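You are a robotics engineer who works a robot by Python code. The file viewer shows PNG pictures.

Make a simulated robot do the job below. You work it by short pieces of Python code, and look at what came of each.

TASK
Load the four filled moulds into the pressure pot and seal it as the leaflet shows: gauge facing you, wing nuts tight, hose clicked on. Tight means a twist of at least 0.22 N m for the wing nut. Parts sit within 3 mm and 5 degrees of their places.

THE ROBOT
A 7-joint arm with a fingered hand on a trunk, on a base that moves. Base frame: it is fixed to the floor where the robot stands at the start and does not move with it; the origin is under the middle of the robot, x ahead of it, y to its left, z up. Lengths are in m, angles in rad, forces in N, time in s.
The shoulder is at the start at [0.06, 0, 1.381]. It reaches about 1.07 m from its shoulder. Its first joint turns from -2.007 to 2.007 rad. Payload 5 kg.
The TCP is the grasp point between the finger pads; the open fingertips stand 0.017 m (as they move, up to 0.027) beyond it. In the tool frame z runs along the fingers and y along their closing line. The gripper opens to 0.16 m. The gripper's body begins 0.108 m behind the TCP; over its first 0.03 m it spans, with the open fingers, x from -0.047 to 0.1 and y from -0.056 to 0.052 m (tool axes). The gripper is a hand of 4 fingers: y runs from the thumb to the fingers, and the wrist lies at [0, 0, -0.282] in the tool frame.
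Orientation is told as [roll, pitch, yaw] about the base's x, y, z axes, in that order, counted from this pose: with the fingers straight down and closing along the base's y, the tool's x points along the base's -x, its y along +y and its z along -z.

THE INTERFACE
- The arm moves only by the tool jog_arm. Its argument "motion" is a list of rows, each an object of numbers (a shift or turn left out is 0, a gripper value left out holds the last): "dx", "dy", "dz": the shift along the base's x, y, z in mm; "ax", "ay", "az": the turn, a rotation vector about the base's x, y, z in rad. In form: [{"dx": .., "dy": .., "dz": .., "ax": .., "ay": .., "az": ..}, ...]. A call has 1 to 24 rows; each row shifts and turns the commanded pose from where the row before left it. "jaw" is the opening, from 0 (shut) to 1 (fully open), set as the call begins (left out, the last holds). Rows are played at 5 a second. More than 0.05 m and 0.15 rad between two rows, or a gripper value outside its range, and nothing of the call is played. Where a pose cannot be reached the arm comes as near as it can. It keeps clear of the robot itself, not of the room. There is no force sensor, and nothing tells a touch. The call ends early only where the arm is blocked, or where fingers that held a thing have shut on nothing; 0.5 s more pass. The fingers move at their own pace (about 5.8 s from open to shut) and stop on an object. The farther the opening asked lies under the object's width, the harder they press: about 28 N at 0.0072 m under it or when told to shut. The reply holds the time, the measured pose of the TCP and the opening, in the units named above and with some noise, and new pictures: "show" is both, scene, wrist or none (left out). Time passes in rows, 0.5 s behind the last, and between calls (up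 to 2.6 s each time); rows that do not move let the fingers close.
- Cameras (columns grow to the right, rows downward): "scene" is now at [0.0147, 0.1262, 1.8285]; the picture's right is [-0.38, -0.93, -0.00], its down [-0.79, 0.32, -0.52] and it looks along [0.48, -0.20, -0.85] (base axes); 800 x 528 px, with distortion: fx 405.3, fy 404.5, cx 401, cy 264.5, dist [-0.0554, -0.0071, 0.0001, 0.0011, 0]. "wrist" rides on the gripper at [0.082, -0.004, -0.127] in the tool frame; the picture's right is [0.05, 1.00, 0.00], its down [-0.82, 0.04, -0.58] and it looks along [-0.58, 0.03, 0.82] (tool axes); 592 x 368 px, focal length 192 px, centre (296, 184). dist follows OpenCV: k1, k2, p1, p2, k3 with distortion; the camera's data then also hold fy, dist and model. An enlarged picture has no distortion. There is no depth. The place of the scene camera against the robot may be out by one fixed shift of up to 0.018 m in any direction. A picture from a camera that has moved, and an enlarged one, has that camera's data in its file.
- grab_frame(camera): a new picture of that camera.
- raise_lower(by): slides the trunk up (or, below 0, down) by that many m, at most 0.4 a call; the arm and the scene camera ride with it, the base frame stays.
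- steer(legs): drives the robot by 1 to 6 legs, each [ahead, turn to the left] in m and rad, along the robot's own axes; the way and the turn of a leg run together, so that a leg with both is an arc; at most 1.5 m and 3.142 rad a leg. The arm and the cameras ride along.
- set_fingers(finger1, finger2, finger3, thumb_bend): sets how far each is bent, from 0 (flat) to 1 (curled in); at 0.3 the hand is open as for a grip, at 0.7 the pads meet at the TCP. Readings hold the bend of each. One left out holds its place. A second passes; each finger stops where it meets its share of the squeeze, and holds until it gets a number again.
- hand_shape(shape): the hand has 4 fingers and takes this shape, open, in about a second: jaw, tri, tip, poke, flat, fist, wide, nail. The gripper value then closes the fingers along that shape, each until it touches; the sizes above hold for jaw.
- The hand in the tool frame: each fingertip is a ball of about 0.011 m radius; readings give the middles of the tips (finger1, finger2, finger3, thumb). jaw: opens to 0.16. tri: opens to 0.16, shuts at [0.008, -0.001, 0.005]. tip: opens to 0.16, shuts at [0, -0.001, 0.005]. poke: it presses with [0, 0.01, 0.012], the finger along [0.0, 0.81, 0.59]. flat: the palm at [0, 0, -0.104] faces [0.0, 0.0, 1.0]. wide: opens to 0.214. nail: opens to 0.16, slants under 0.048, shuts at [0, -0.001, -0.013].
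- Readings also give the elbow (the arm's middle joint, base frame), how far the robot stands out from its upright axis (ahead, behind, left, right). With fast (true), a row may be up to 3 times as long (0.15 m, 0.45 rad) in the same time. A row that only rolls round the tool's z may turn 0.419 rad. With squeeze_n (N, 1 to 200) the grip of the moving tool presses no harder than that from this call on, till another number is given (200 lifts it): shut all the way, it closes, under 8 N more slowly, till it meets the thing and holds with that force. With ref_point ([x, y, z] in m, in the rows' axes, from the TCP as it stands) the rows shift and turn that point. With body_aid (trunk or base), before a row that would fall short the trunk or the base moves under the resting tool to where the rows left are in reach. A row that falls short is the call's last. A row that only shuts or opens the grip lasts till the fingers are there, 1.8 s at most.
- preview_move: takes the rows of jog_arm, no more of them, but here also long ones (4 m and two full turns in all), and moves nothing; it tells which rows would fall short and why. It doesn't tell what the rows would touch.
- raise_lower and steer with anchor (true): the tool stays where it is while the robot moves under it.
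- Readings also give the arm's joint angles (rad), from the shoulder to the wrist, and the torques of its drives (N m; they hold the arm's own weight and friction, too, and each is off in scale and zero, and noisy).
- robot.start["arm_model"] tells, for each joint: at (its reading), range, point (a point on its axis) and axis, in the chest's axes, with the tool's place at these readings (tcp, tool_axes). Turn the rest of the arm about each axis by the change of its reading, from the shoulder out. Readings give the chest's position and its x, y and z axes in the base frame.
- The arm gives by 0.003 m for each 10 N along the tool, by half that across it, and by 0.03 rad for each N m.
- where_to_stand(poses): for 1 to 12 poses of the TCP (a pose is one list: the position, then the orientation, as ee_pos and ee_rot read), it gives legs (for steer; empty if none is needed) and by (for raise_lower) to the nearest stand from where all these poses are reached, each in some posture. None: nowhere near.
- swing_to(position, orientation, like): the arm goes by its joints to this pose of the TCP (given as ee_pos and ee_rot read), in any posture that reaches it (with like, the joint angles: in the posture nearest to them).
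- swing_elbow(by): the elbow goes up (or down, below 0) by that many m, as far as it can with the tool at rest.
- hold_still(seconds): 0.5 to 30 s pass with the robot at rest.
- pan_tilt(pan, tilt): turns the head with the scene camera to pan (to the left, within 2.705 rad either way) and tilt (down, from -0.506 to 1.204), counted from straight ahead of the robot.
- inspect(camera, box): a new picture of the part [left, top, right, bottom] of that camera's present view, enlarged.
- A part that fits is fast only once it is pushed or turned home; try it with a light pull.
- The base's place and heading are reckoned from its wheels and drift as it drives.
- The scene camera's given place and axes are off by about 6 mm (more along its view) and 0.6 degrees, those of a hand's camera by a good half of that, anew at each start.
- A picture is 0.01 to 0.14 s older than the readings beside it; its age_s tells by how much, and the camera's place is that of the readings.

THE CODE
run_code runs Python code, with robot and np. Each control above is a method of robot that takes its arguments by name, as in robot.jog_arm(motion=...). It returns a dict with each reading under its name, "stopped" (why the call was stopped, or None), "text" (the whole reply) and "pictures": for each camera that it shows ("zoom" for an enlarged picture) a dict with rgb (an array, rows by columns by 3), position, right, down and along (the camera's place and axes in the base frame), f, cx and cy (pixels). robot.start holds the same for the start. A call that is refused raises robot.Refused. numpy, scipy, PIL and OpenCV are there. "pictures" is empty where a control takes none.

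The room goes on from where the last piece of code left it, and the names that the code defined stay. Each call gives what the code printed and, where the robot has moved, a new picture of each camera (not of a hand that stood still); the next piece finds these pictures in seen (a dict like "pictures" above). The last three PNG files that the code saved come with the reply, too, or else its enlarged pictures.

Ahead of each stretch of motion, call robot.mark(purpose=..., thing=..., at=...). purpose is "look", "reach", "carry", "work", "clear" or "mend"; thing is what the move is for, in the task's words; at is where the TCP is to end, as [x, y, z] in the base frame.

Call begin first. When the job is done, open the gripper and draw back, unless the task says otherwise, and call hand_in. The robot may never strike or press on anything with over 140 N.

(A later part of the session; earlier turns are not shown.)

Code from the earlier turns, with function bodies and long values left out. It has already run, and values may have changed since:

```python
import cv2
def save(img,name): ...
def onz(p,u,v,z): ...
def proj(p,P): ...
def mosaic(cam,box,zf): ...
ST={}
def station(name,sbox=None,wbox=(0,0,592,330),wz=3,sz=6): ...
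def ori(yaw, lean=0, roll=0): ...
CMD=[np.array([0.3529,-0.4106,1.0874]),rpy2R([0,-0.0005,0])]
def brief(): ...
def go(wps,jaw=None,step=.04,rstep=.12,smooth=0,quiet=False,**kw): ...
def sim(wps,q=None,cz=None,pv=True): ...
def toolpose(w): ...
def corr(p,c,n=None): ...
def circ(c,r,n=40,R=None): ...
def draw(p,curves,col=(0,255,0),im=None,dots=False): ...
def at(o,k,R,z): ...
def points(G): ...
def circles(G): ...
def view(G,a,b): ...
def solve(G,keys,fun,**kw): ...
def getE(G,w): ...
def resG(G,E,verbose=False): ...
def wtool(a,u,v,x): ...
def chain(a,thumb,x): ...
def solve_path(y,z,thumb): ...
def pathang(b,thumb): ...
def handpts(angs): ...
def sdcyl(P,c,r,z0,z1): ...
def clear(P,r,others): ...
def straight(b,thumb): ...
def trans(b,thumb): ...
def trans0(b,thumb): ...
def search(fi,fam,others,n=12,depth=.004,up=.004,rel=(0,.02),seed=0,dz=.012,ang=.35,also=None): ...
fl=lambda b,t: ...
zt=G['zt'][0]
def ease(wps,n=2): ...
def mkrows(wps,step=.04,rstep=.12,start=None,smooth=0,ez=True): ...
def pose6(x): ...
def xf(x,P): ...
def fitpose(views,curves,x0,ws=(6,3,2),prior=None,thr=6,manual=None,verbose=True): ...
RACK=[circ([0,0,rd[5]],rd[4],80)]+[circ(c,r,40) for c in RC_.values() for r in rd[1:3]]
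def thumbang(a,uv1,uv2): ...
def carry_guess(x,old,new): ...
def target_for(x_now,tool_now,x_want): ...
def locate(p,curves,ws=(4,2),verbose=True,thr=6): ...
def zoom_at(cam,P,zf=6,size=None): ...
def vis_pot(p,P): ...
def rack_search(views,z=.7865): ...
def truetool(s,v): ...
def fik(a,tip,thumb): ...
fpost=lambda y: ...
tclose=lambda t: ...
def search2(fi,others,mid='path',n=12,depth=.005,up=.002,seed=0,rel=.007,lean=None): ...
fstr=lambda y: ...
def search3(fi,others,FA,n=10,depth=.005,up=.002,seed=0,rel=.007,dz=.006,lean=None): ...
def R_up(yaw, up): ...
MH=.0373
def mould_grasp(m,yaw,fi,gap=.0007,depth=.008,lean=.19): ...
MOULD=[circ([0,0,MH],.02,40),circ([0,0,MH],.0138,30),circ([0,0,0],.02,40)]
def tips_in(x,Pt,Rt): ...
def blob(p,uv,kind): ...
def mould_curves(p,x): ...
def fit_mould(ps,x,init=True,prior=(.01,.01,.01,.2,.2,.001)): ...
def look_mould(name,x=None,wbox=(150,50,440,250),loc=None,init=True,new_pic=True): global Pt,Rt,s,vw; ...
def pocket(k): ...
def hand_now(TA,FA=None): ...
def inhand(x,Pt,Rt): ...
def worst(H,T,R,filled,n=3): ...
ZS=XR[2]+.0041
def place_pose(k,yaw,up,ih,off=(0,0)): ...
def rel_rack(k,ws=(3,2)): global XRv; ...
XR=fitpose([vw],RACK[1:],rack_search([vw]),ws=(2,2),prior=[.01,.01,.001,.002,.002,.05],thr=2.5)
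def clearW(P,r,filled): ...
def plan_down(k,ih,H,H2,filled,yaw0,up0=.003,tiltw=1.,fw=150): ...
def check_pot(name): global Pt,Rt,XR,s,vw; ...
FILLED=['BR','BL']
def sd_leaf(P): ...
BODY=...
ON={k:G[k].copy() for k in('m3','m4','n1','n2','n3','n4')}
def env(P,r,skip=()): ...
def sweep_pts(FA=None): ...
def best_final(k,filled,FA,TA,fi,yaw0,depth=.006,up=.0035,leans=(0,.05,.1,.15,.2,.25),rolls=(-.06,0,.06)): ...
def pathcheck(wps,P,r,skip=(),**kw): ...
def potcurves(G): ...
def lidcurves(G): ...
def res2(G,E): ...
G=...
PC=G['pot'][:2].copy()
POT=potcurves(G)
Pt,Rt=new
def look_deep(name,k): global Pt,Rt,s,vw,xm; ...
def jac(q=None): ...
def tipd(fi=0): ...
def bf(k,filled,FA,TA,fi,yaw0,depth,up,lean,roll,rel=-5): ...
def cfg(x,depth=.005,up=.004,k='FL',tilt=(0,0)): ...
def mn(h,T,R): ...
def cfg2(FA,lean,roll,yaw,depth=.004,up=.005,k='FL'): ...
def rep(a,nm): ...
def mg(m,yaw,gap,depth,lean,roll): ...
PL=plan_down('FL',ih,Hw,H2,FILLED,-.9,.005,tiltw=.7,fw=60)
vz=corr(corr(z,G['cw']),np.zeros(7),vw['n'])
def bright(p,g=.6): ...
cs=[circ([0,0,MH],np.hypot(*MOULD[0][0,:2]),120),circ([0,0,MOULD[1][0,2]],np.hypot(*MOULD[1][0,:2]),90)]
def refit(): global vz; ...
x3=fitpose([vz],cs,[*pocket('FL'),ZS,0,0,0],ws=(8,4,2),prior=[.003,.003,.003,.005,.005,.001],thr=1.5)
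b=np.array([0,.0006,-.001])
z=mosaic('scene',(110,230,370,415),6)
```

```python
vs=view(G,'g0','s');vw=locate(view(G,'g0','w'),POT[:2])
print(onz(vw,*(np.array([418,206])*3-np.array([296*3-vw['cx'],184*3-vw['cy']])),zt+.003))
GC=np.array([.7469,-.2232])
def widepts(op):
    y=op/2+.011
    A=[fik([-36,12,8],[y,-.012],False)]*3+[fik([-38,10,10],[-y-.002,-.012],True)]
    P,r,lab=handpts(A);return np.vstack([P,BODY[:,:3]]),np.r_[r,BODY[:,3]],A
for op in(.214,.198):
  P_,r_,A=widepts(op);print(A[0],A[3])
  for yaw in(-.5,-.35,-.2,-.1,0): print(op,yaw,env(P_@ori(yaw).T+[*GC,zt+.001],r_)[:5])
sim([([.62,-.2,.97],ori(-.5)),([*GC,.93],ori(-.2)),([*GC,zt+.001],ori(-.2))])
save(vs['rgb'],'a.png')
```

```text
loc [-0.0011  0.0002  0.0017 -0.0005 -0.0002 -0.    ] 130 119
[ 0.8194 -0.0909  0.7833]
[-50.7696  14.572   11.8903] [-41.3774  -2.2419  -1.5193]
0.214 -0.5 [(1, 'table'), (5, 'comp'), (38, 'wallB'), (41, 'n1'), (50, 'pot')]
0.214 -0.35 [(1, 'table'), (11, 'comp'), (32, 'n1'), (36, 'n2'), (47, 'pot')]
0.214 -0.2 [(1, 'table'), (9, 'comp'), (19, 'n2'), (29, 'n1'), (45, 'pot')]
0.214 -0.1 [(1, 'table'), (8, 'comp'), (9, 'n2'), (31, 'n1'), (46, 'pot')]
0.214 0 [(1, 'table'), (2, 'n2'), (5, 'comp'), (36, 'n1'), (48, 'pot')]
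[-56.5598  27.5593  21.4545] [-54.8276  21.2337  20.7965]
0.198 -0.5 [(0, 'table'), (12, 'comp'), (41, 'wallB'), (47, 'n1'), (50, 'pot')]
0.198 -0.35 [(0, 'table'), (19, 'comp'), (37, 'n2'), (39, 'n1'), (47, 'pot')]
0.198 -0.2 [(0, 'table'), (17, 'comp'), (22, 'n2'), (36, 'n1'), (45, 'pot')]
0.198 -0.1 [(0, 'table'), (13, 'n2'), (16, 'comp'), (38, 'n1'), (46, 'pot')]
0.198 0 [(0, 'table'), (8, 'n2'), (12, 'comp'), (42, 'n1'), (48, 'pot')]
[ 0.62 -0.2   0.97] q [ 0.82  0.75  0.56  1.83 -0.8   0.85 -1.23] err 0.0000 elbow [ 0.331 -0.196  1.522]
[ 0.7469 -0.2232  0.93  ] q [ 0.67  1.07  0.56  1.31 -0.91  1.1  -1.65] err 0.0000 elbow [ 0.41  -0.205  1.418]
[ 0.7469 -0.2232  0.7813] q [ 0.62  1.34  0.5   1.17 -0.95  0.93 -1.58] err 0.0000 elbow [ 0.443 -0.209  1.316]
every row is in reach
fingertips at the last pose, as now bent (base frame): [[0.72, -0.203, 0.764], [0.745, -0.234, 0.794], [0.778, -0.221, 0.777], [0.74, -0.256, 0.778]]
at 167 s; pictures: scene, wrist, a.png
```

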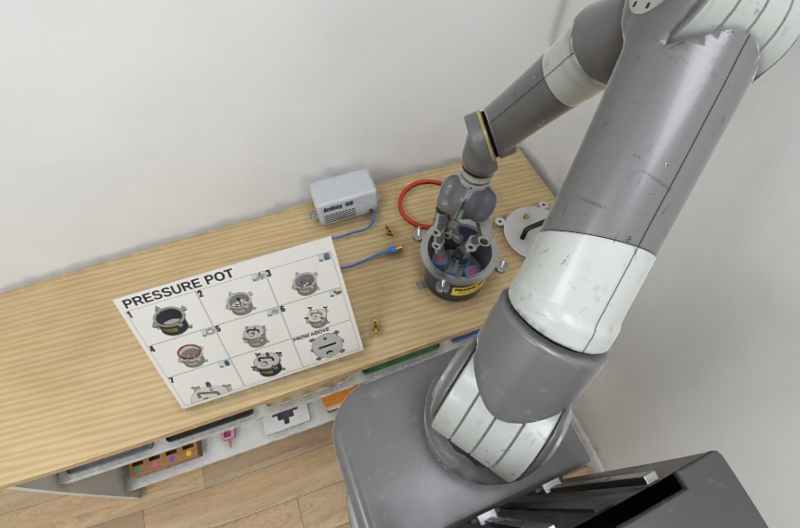

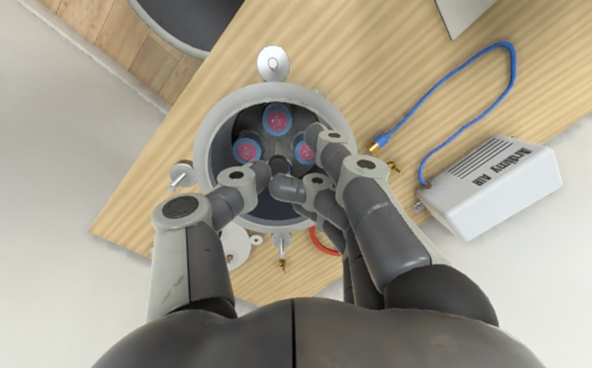

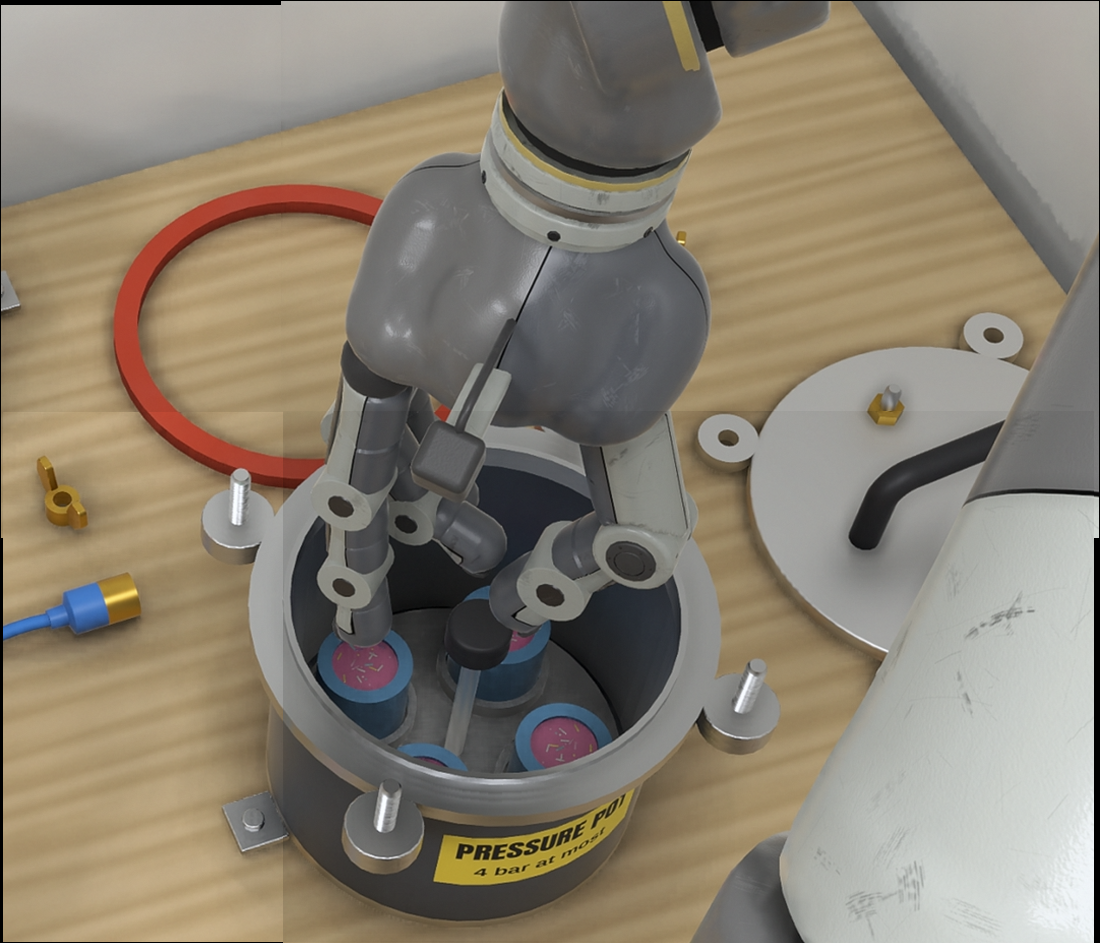

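```python
Rg=ori(-.2);robot.mark(purpose='reach',thing='gasket',at=[*GC,zt+.008])
L=robot.hand_shape(shape='wide');brief()
go([([.56,-.18,.98],ori(-.65,.08,.04)),([.71,-.215,.975],ori(-.25)),([*GC,.93],Rg),([*GC,zt+.05],Rg,.022)],jaw=.93,step=.03,smooth=2,squeeze_n=10)
s=station('g1',sbox=(385,165,470,240),wbox=(100,40,490,280));vw=view(G,'g1','w');vs=view(G,'g1','s')
GK=[circ([0,0,.007],.0793,90),circ([0,0,.007],.0908,90)];xg=np.array([*GC,zt,0,0,0])
save(draw(vw,[xf(xg,c) for c in GK]+POT,dots=True),'a.png');save(draw(vs,[xf(xg,c) for c in GK],dots=True),'b.png')
```

```text
t 168.3 stop None pos [0.5025, -0.1617, 0.9597] rot [0.071, 0.12, -0.849] w 0.1745 | cmd [ 0.5032 -0.1622  0.9591] [ 0.0714  0.1212 -0.8457]
  q [0.998, 0.62, 0.593, 2.159, -0.585, 0.67, -1.012] tau [-0.33, -19.94, 8.92, -3.98, 0.64, -0.09, 0.24] elbow [0.2786, -0.1987, 1.5575] chest 1.2603
  tips [[0.0299, 0.1162, -0.0092], [0.0008, 0.1102, -0.0072], [-0.0309, 0.1108, -0.0064], [-0.0003, -0.1156, -0.0117]] [0.1, 0.15, 0.14, 0.33]
t 172.4 stop None pos [0.7454, -0.2222, 0.8312] rot [0.0, 0.002, -0.205] w 0.1985 | cmd [ 0.7469 -0.2232  0.8303] [ 0.   0.  -0.2]
  q [0.637, 1.232, 0.501, 1.244, -0.92, 0.967, -1.592] tau [-0.77, -31.55, 11.12, -6.68, 0.47, -0.17, 0.23] elbow [0.4331, -0.2076, 1.3592] chest 1.26
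  tips [[0.0295, 0.1102, -0.0071], [-0.0002, 0.1099, -0.0073], [-0.0296, 0.1103, -0.0073], [0.0008, -0.112, -0.0082]] [0.15, 0.15, 0.15, 0.0]
at 172 s; pictures: scene, wrist, a.png, b.png
```

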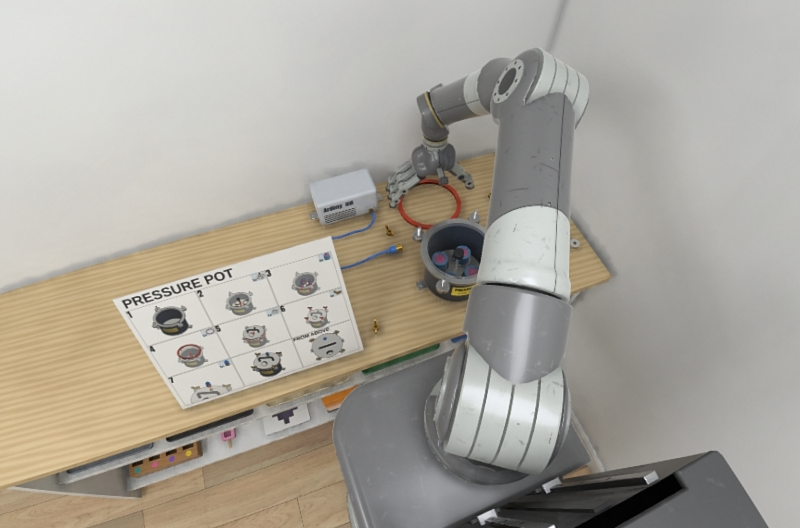

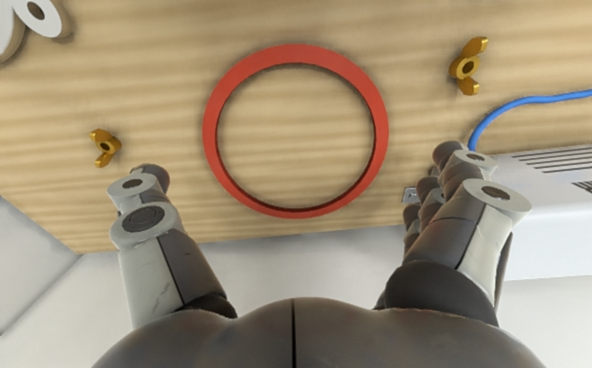

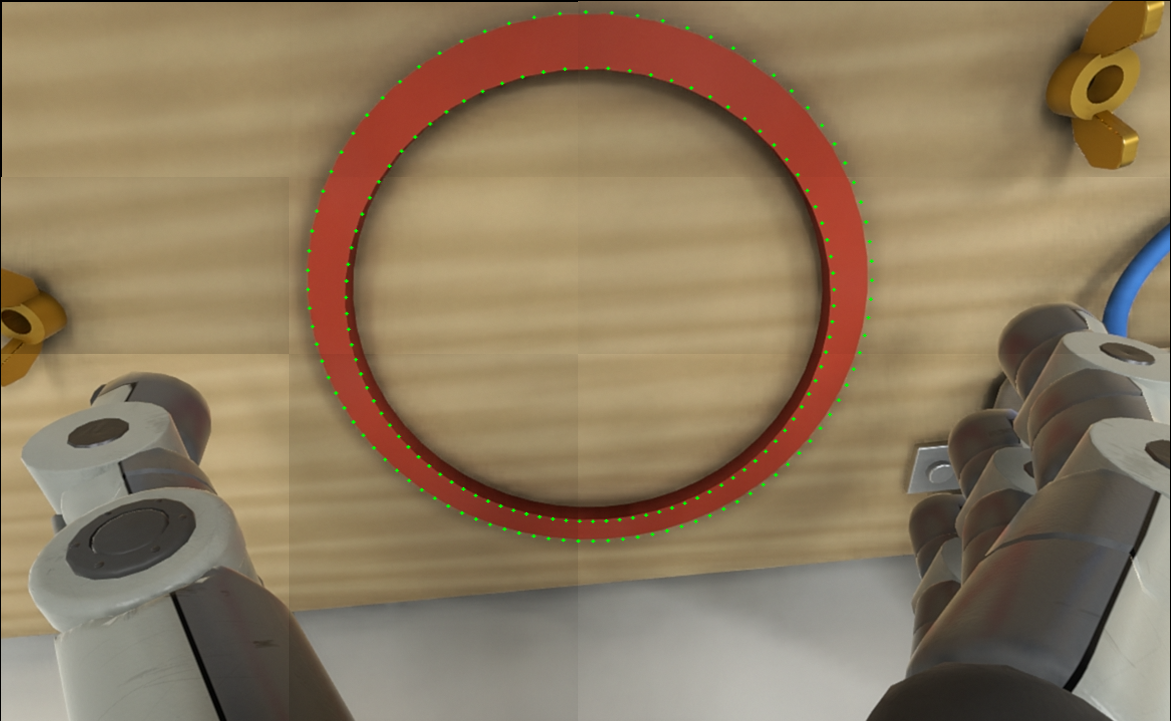

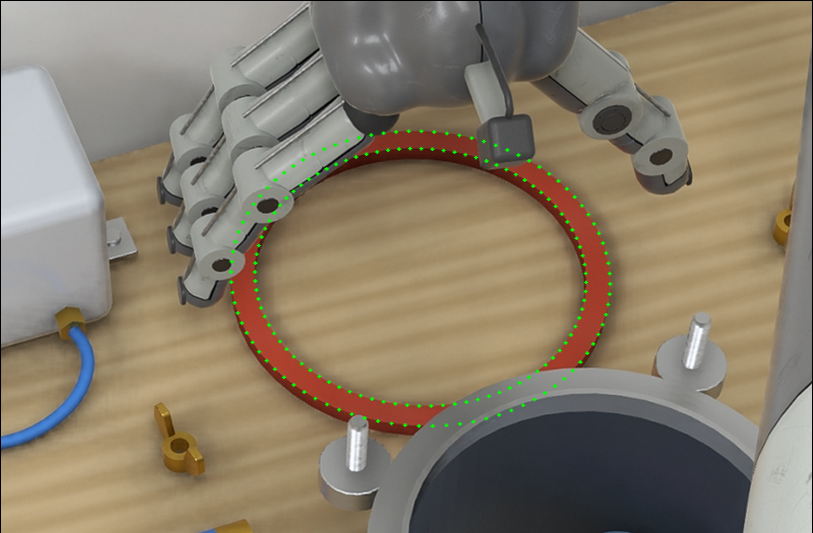

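```python
xg=fitpose([vw],GK,xg,ws=(6,3,2),prior=[.01,.01,.003,.003,.003,.001]);Pt,Rt=toolpose(s['w']);print('err',Pt-CMD[0],'gasket in tool',inhand(xg,Pt,Rt),xg[:3]-Pt)
NZ={}
def nutshots(name,keys):
    out=[]
    for k in keys:
        for cam in('wrist','scene'):
            z=zoom_at(cam,[*ON[k],zt+.01]);NZ[(name,k,cam)]=z;out.append(z)
    return out
o=nutshots('g1',['n1','n2'])
def tile(ps,Ps,half=.03,n=460):
    ims=[]
    for p,P in zip(ps,Ps):
        u=proj(p,P)[0];h=half*p['f']/((np.array(P)-p['position'])@p['along']);ims.append(cv2.resize(cv2.getRectSubPix(p['rgb'],(int(2*h),int(2*h)),tuple(map(float,u-.5))),(n,n),interpolation=cv2.INTER_CUBIC))
    return np.hstack(ims)
save(tile(o,[[*ON[k],zt+.01] for k in('n1','n1','n2','n2')],.03,400),'a.png');save(cv2.resize(o[2]['rgb'],None,fx=2,fy=2,interpolation=cv2.INTER_CUBIC),'b.png')
```

```text
fit [ 0.7472 -0.224   0.7789  0.0003  0.0018 -0.    ] n 186 inl 185 sd [0.     0.     0.0001 0.0009 0.001  0.001 ]
err [-0.0011  0.     -0.    ] gasket in tool (array([-0.0016, -0.0005,  0.0513]), array([ 0.    ,  0.0009, -1.    ])) [ 0.0014 -0.0008 -0.0513]
at 172 s; pictures: a.png, b.png
```

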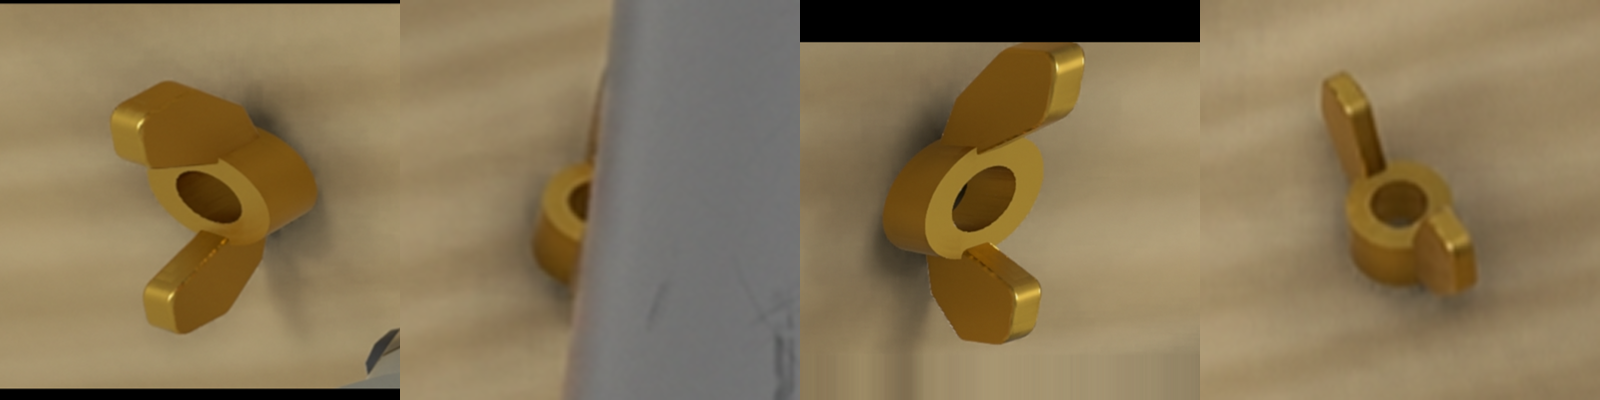

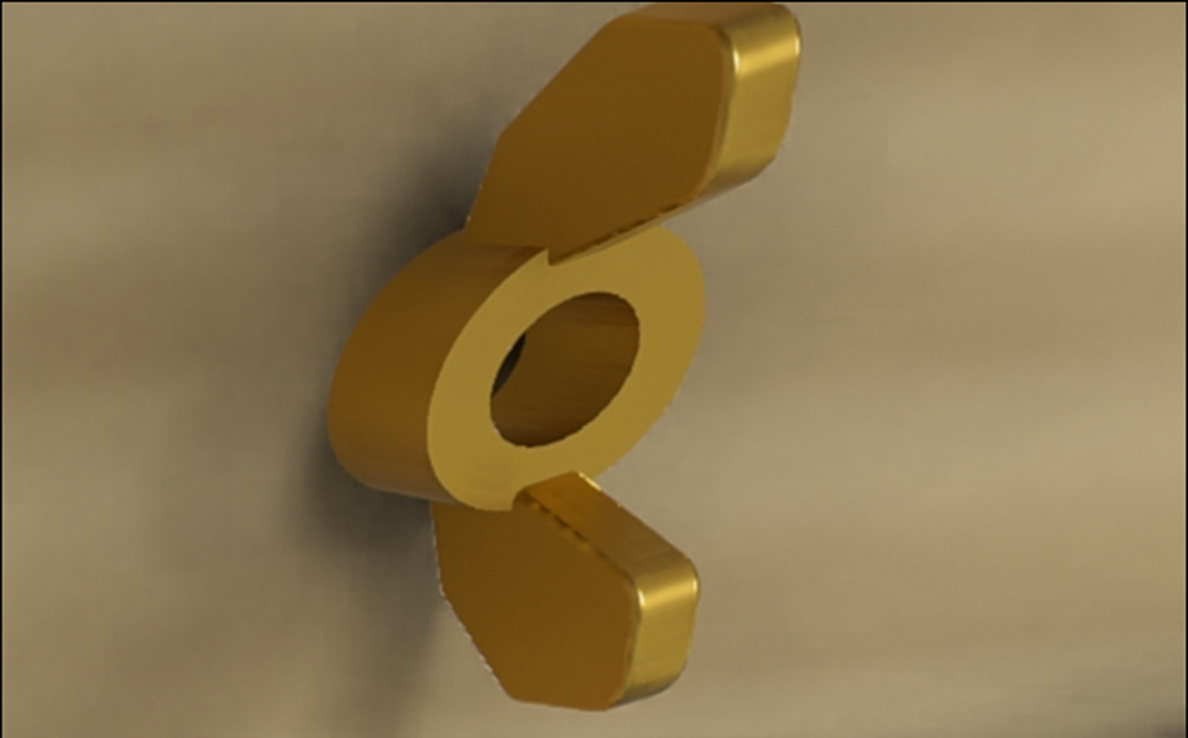

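```python
go([(CMD[0]+[.0003,0,-.0405],None)],step=.009)
def look_gasket(name,x,loc=None,wbox=(70,0,520,300)):
    global s,vw,Pt,Rt
    s=station(name,wbox=wbox);vw=view(G,name,'w');new=toolpose(s['w'])
    if loc is not None: vw=locate(vw,loc);new=truetool(s,vw)
    if x is None: x=carry_guess(xg,(Pt,Rt),new)
    Pt,Rt=new
    x=fitpose([vw],GK,x,ws=(12,5,2),prior=[.01,.01,.01,.1,.1,.001]);print('err',Pt-CMD[0],'gasket in tool',inhand(x,Pt,Rt))
    save(draw(vw,[xf(x,c) for c in GK],dots=True),'a.png');return x
xg=look_gasket('g2',xg);o=nutshots('g2',['n1','n2'])
```

```text
t 174.3 stop None pos [0.7471, -0.2224, 0.7907] rot [0.0, 0.0, -0.205] w 0.1985 | cmd [ 0.7472 -0.2232  0.7898] [ 0.   0.  -0.2]
  q [0.616, 1.314, 0.482, 1.187, -0.923, 0.929, -1.585] tau [-0.32, -32.2, 11.23, -6.25, 0.54, -0.22, 0.2] elbow [0.4441, -0.203, 1.3231] chest 1.26
  tips [[0.0295, 0.1102, -0.0071], [-0.0002, 0.1099, -0.0073], [-0.0296, 0.1103, -0.0073], [0.0008, -0.112, -0.0082]] [0.15, 0.15, 0.15, 0.0]
fit [ 0.7482 -0.2229  0.7797 -0.0016  0.0014  0.    ] n 184 inl 170 sd [0.     0.     0.     0.0007 0.0007 0.001 ]
err [0.0007 0.0013 0.0001] gasket in tool (array([-0.0005, -0.0009,  0.0101]), array([-0.0007,  0.0014, -1.    ]))
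at 174 s; pictures: scene, wrist, a.png
```

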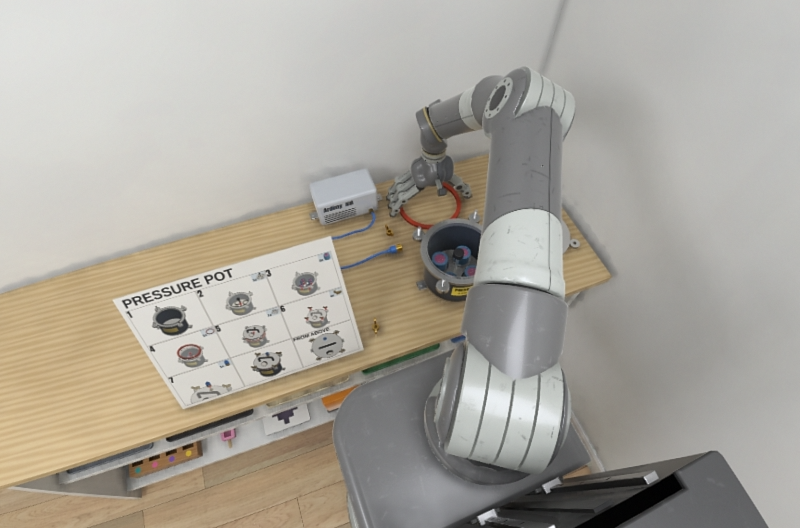

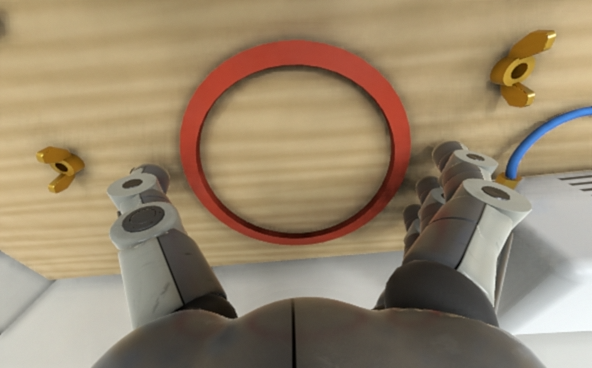

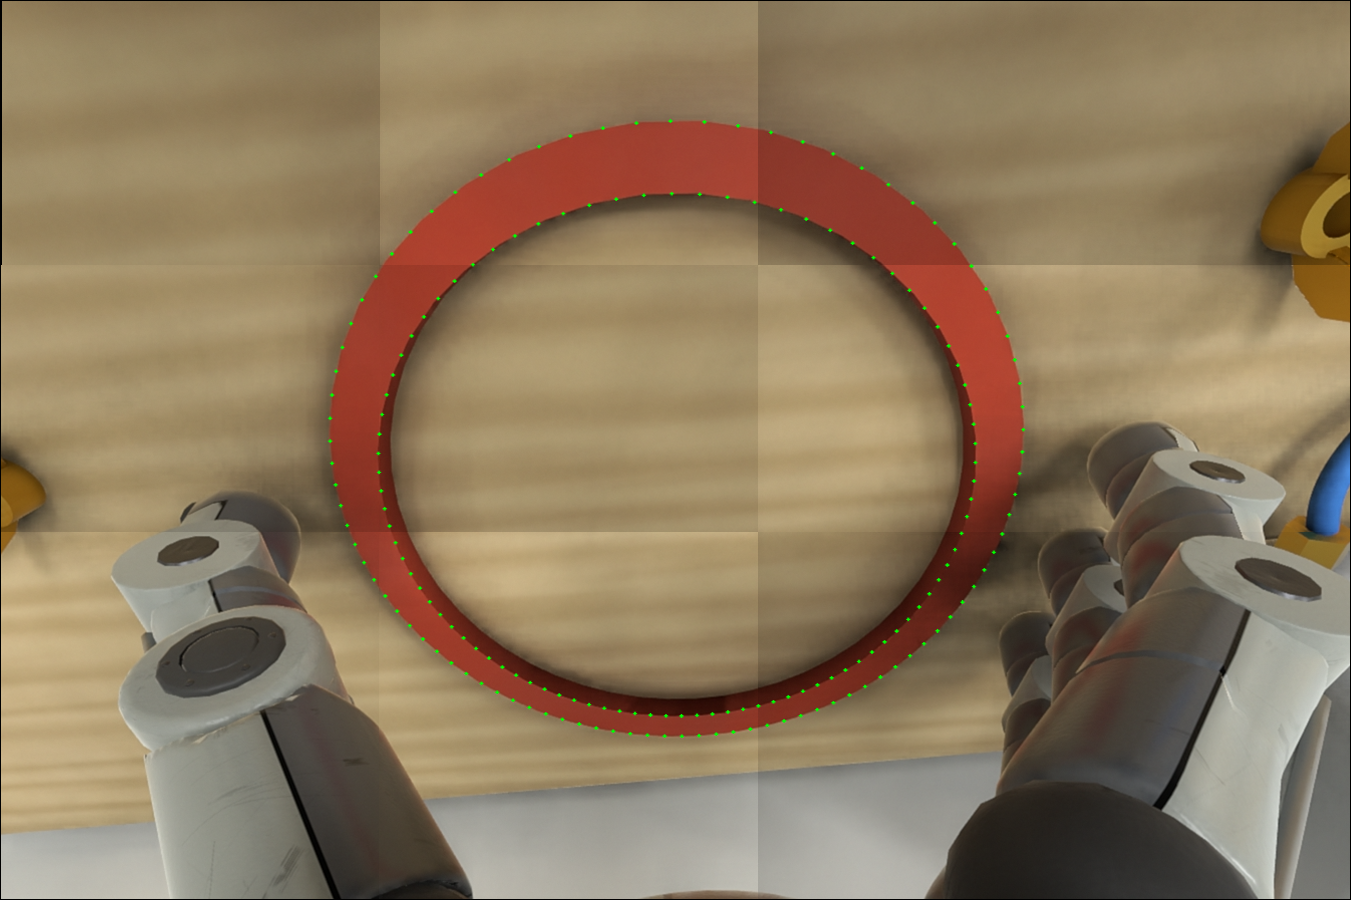

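```python
L=robot.jog_arm(motion=[{'dz':0}]*4,jaw=.76,squeeze_n=9);brief()
xg=look_gasket('g3',xg)
save(zoom_at('scene',[*GC,zt+.02],6)['rgb'],'b.png')
```

```text
t 175.8 stop None pos [0.7478, -0.2242, 0.7936] rot [0.002, 0.0, -0.205] w 0.1726 | cmd [ 0.7472 -0.2232  0.7898] [ 0.   0.  -0.2]
  q [0.618, 1.311, 0.483, 1.187, -0.922, 0.93, -1.587] tau [-0.31, -29.06, 9.92, -5.82, 0.47, -0.16, 0.24] elbow [0.4444, -0.2057, 1.3267] chest 1.2601
  tips [[0.0296, 0.0962, 0.0034], [-0.0008, 0.0988, 0.0014], [-0.0299, 0.0958, 0.003], [-0.0001, -0.0984, 0.001]] [0.26, 0.23, 0.26, 0.24]
fit [ 0.7479 -0.2216  0.7798 -0.0007  0.0025 -0.    ] n 170 inl 160 sd [0.     0.     0.     0.0007 0.0008 0.001 ]
err [0.0004 0.0006 0.0021] gasket in tool (array([-0.0002,  0.001 ,  0.0121]), array([-0.0026,  0.002 , -1.    ]))
at 176 s; pictures: scene, wrist, a.png, b.png
```

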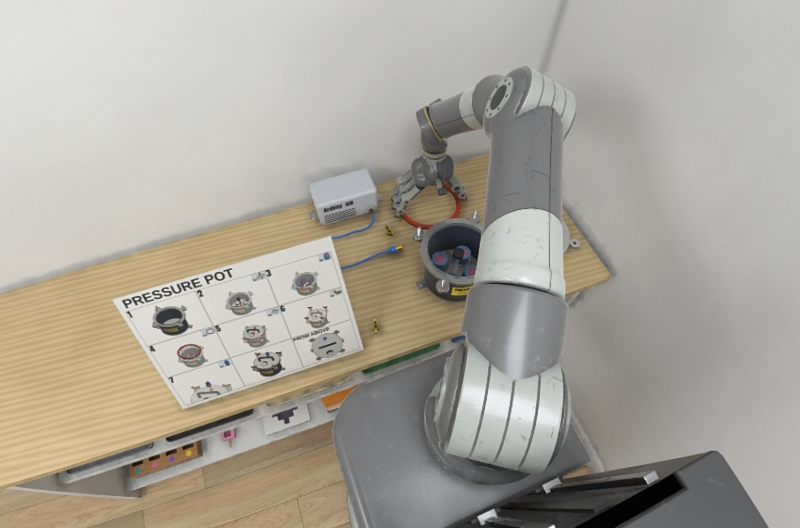

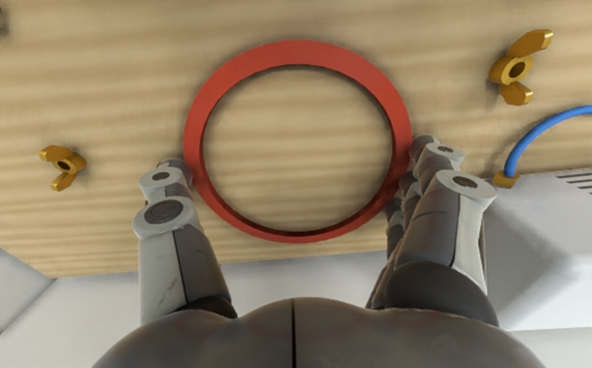

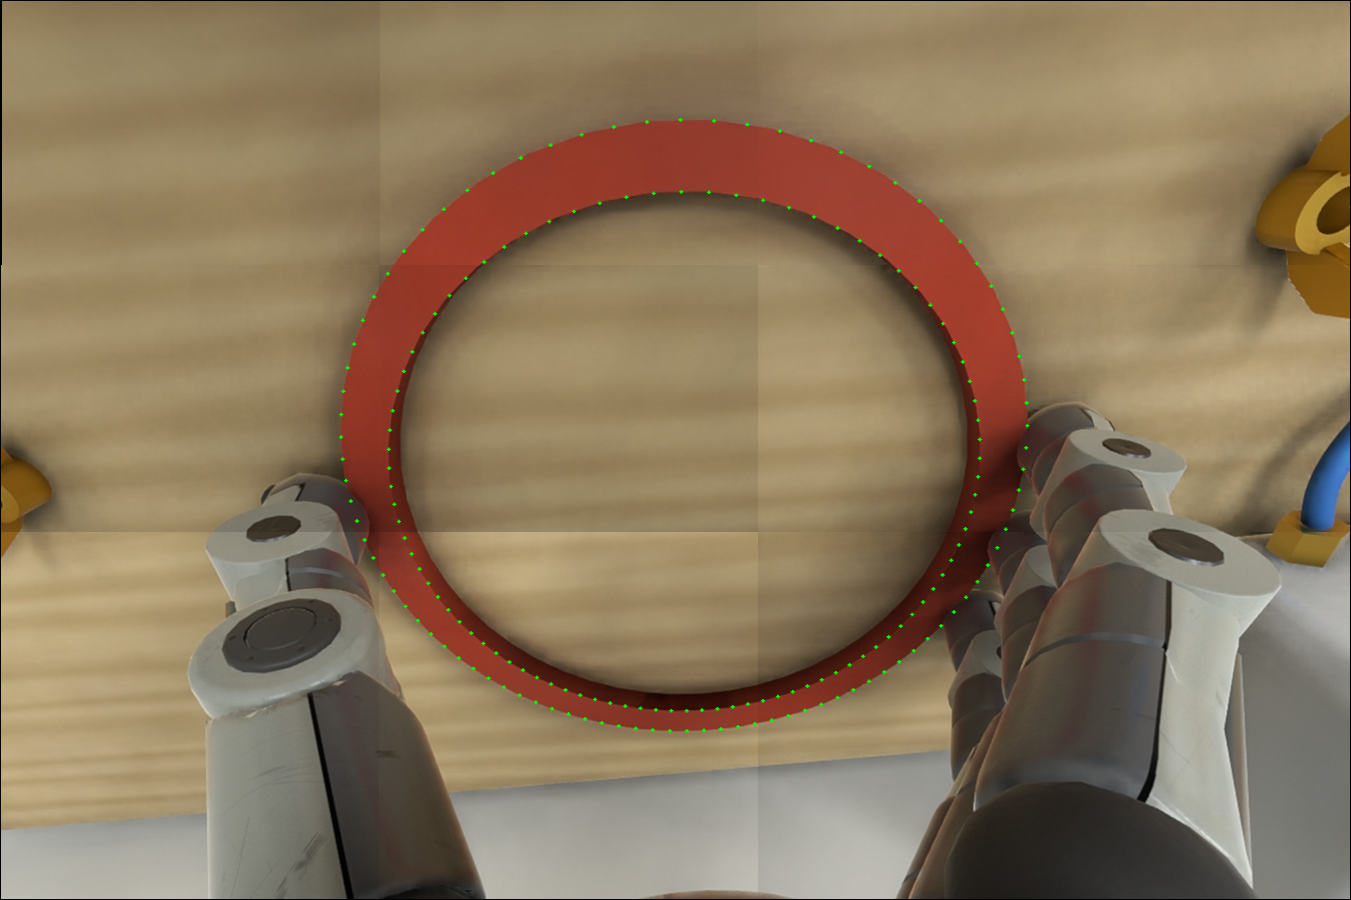

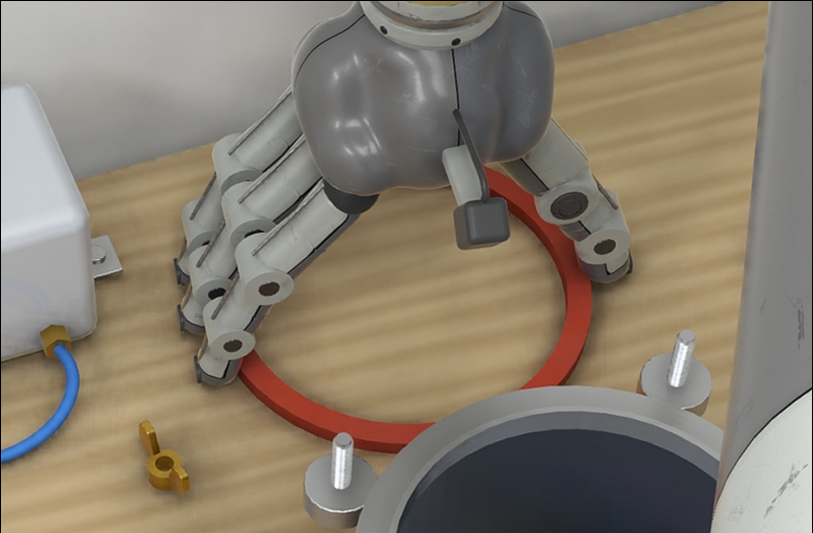

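```python
robot.mark(purpose='carry',thing='gasket',at=[*PC,zt+.1192+.012])
go([(CMD[0]+[0,0,.007],None,.0025),(CMD[0]+[0,0,.017],None)],step=.005)
xg=look_gasket('g4',None)
```

```text
t 177.2 stop None pos [0.7486, -0.2233, 0.8068] rot [0.0, 0.0, -0.205] w 0.1734 | cmd [ 0.7472 -0.2232  0.8068] [ 0.   0.  -0.2]
  q [0.621, 1.281, 0.485, 1.206, -0.916, 0.946, -1.592] tau [-0.08, -32.81, 11.75, -6.49, 0.62, 0.05, 0.18] elbow [0.4398, -0.2035, 1.3373] chest 1.26
  tips [[0.0296, 0.0962, 0.0034], [-0.0008, 0.0988, 0.0014], [-0.0299, 0.0958, 0.003], [-0.0001, -0.0984, 0.001]] [0.26, 0.24, 0.26, 0.24]
fit [ 0.7488 -0.2215  0.7949 -0.003  -0.014  -0.0018] n 171 inl 159 sd [0.     0.     0.     0.0008 0.0009 0.001 ]
err [0.0011 0.001  0.0003] gasket in tool (array([-0.0003,  0.0008,  0.0123]), array([ 0.0151,  0.0008, -0.9999]))
at 177 s; pictures: scene, wrist, a.png
```

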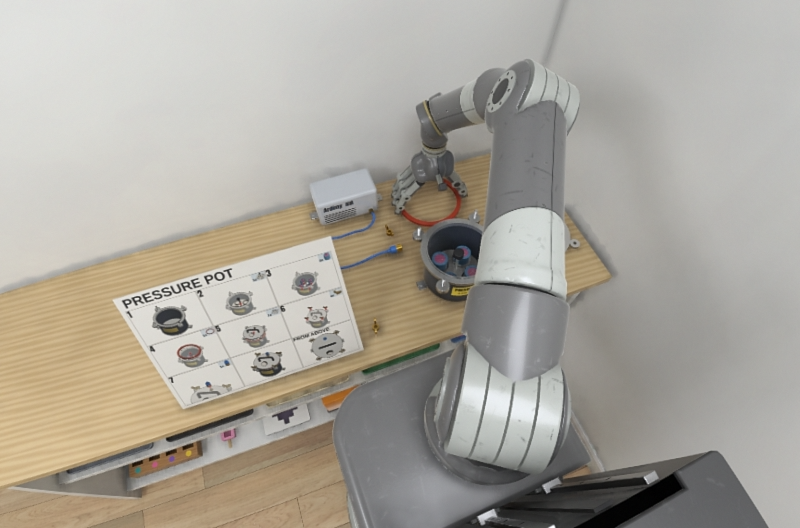

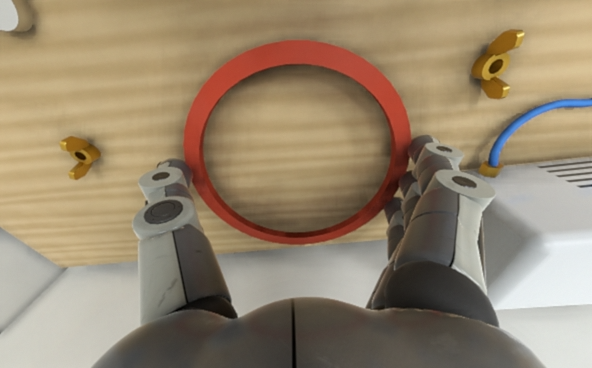

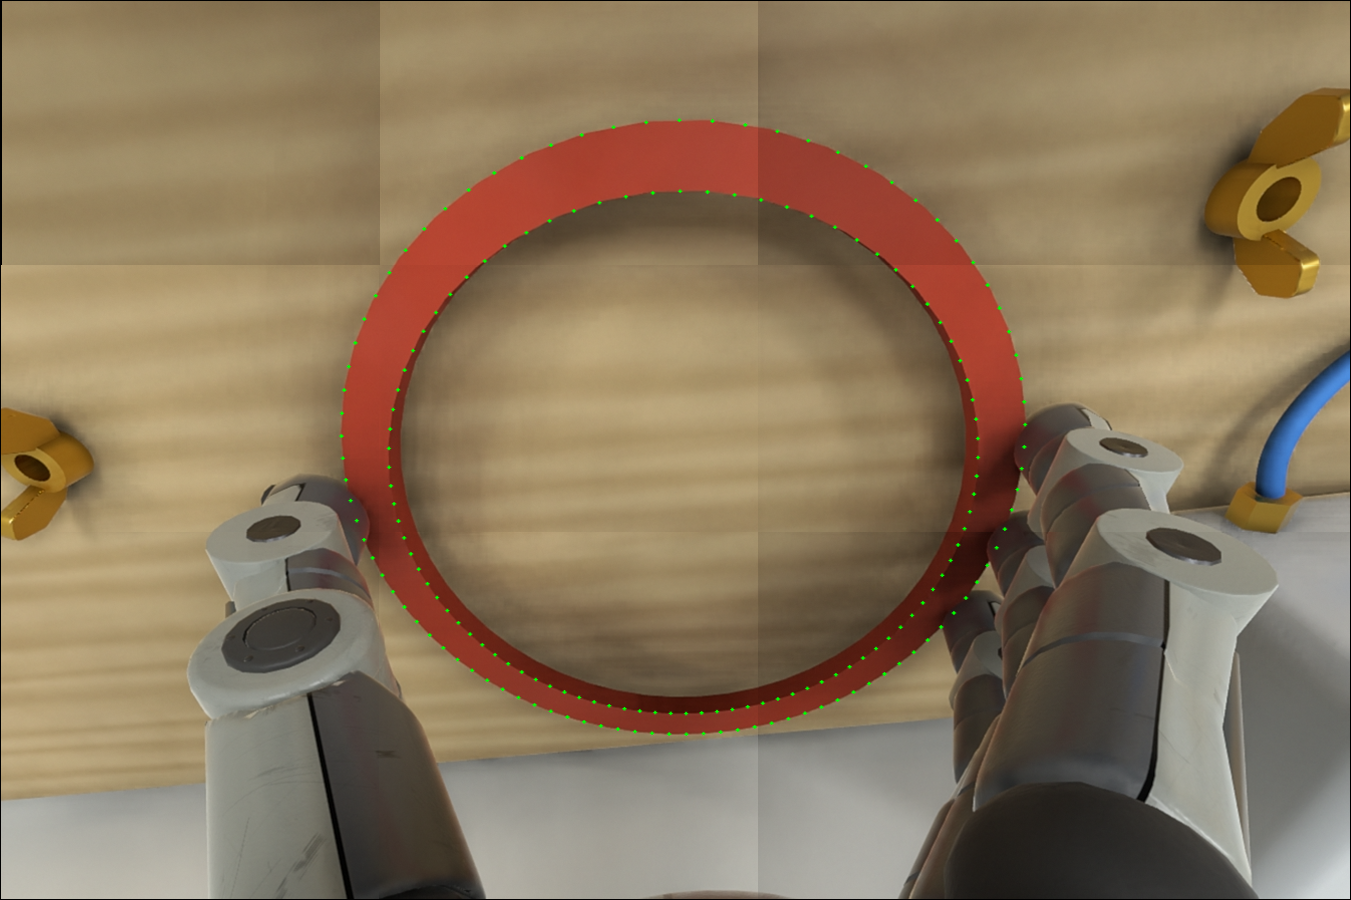

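```python
ihg=inhand(xg,Pt,Rt);Rp=R_up(-.14,ihg[1][:2]);ZF=zt+.1192
Tp=np.r_[PC,ZF]-Rp@ihg[0]
go([(CMD[0]+[0,0,.03],None,.012),([.742,-.222,.93],Rp),([.70,-.216,.968],Rp),([Tp[0]+.03,Tp[1]-.004,.968],Rp),([Tp[0],Tp[1],.958],Rp,.012),(Tp+[0,0,.011],Rp,.007)],step=.025,smooth=2)
xg=look_gasket('g5',None,loc=POT[:1]+POT[2:]);print(xg[:3]-[*PC,ZF],xg[3:5]);print([ (len(c),np.round(c.mean(0),4),np.linalg.norm(c[0]-c.mean(0)).round(4)) for c in POT])
save(draw(vw,[xf(xg,c) for c in GK],dots=True,im=draw(vw,POT,(255,255,0),dots=True)),'a.png')
```

```text
t 183.1 stop None pos [0.5072, -0.1885, 0.9236] rot [0.006, 0.017, -0.142] w 0.1719 | cmd [ 0.5074 -0.1892  0.9227] [ 0.0008  0.0151 -0.14  ]
  q [0.932, 0.693, 0.541, 2.154, -0.895, 0.592, -1.396] tau [-0.09, -21.44, 9.66, -3.45, 0.41, -0.2, 0.25] elbow [0.2995, -0.2074, 1.5353] chest 1.2619
  tips [[0.0296, 0.0962, 0.0034], [0.0001, 0.0976, 0.0022], [-0.0302, 0.0951, 0.0036], [-0.0001, -0.0989, 0.0013]] [0.26, 0.24, 0.27, 0.24]
loc [0.0002 0.001  0.0011 0.0005 0.0005 0.0005] 199 163
fit [ 0.5077 -0.1876  0.9103  0.0048  0.0467  0.0624] n 168 inl 152 sd [0.     0.     0.     0.0008 0.0008 0.001 ]
err [0.0005 0.0012 0.0004] gasket in tool (array([0.    , 0.0003, 0.0128]), array([-0.0279,  0.0084, -0.9996]))
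[0.0001 0.0008 0.0109] [0.0048 0.0467]
[(90, array([ 0.5077, -0.1884,  0.9034]), np.float64(0.0757)), (90, array([ 0.5077, -0.1884,  0.8995]), np.float64(0.0919)), (16, array([ 0.5835, -0.1164,  0.9283]), np.float64(0.003)), (24, array([ 0.5835, -0.1164,  0.8988]), np.float64(0.0147)), (16, array([ 0.4356, -0.1126,  0.9283]), np.float64(0.003)), (24, array([ 0.4356, -0.1126,  0.8988]), np.float64(0.0147)), (16, array([ 0.4319, -0.2605,  0.9283]), np.float64(0.003)), (24, array([ 0.4319, -0.2605,  0.8988]), np.float64(0.0147)), (16, array([ 0.5797, -0.2642,  0.9283]), np.float64(0.003)), (24, array([ 0.5797, -0.2642,  0.8988]), np.float64(0.0147))]
at 183 s; pictures: scene, wrist, a.png
```

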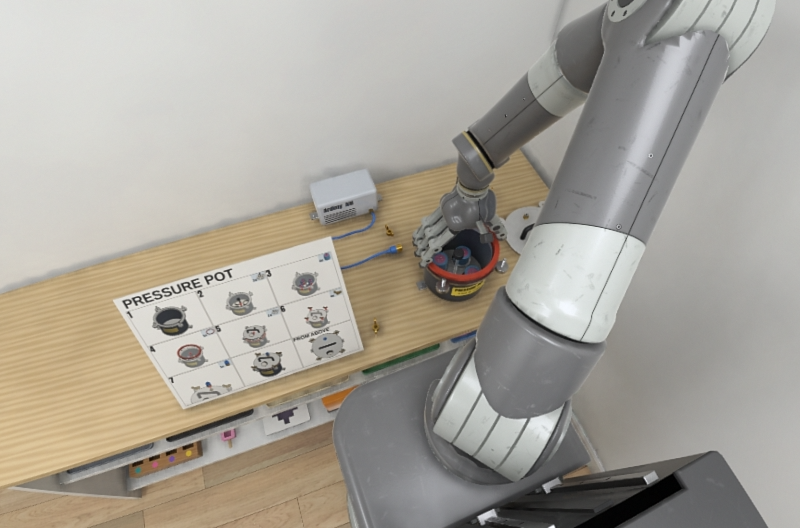

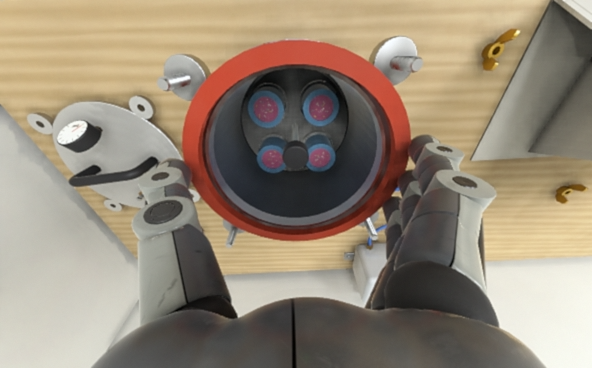

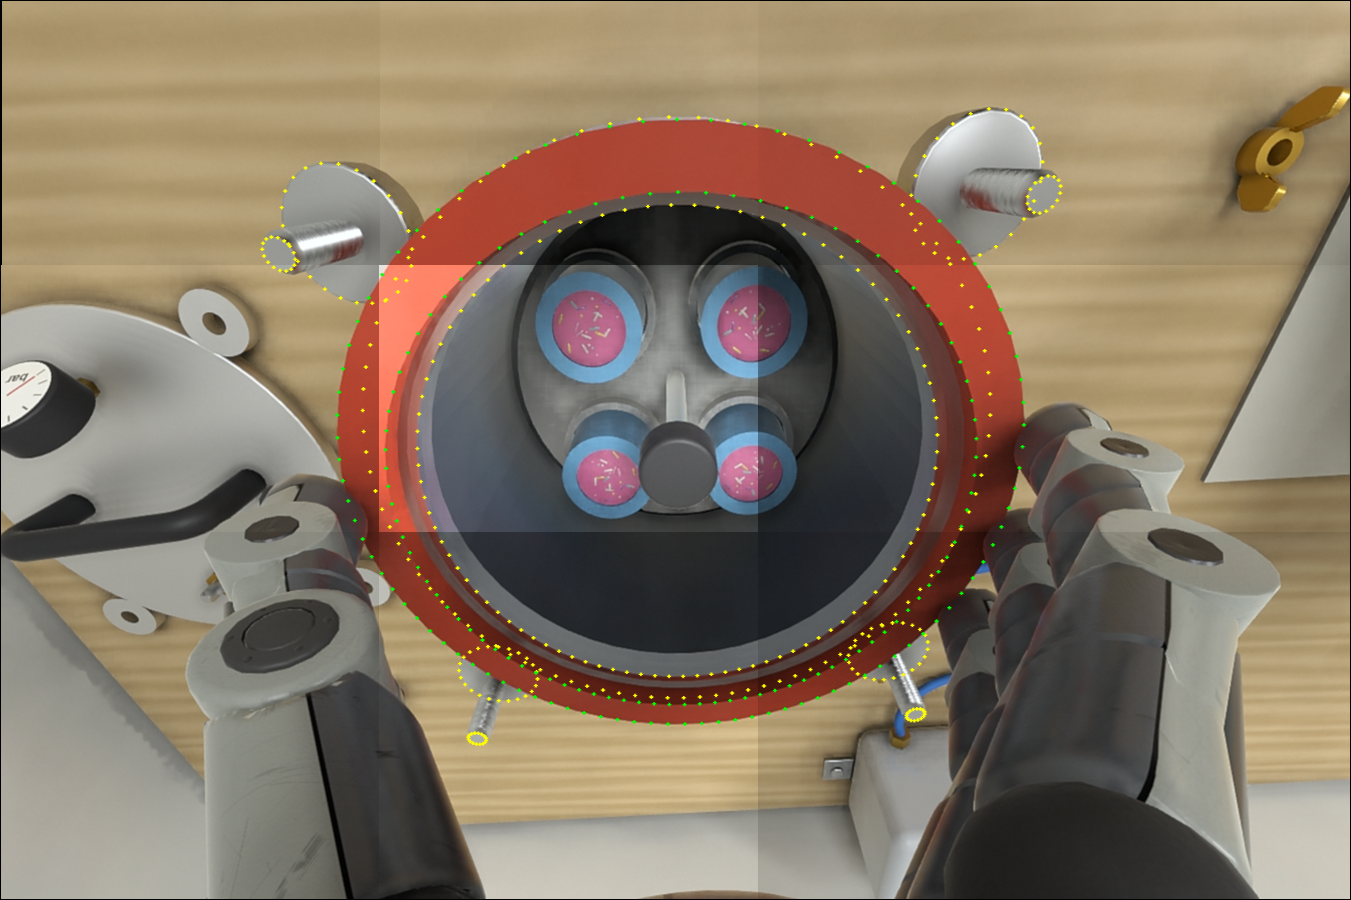

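```python
XR2=fitpose([vw],RACK+[circ([0,0,.1015],.0127)],XR,ws=(3,2),prior=[.01,.01,.0003,.001,.001,.05],thr=2.5);print('rack',XR2[:2]-PC,XR2[5])
for k in FILLED:
    x=fitpose([vw],MOULD[:2],[*pocket(k),ZS,0,0,0],ws=(4,2),prior=[.01]*3+[.1,.1,.001],thr=3,verbose=False);print(k,xf(x,[0,0,MH])-[*pocket(k),ZS+MH],x[3:5])
nv=vw['n'];o=nutshots('g5',['n3','n4'])
for k in('n3','n4'): NZ[('g5',k,'wrist')]=corr(NZ[('g5',k,'wrist')],np.zeros(7),nv)
LIDV={'g5':corr(corr(mosaic('wrist',(15,85,205,215),6),G['cw']),np.zeros(7),nv)}
z=corr(corr(mosaic('wrist',(175,30,420,250),6),G['cw']),np.zeros(7),nv)
lip=[circ([*PC,zt+.1231],.079,90)]
save(draw(z,[xf(xg,c) for c in GK+[circ([0,0,0],.0793,90)]],dots=True,im=draw(z,POT[:1]+lip,(255,255,0),dots=True)),'a.png')
save(tile([NZ[('g5','n3','wrist')],NZ[('g5','n3','scene')],NZ[('g5','n4','wrist')]],[[*ON[k],zt+.01] for k in('n3','n3','n4')],.035,460),'b.png')
```

```text
fit [ 0.5071 -0.1883  0.7864  0.0003 -0.0005 -0.0478] n 268 inl 171 sd [0.     0.     0.0001 0.0006 0.0008 0.0009]
rack [-0.0006  0.0001] -0.047848019838372224
BR [-0.0006  0.0001  0.001 ] [ 0.0016 -0.0044]
BL [0.0001 0.0002 0.0019] [0.0012 0.0048]
FR [-0.0011 -0.0001  0.0011] [ 0.0032 -0.002 ]
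FL [-0.0003 -0.0002  0.0016] [-0.0127  0.007 ]
at 183 s; pictures: a.png, b.png
```

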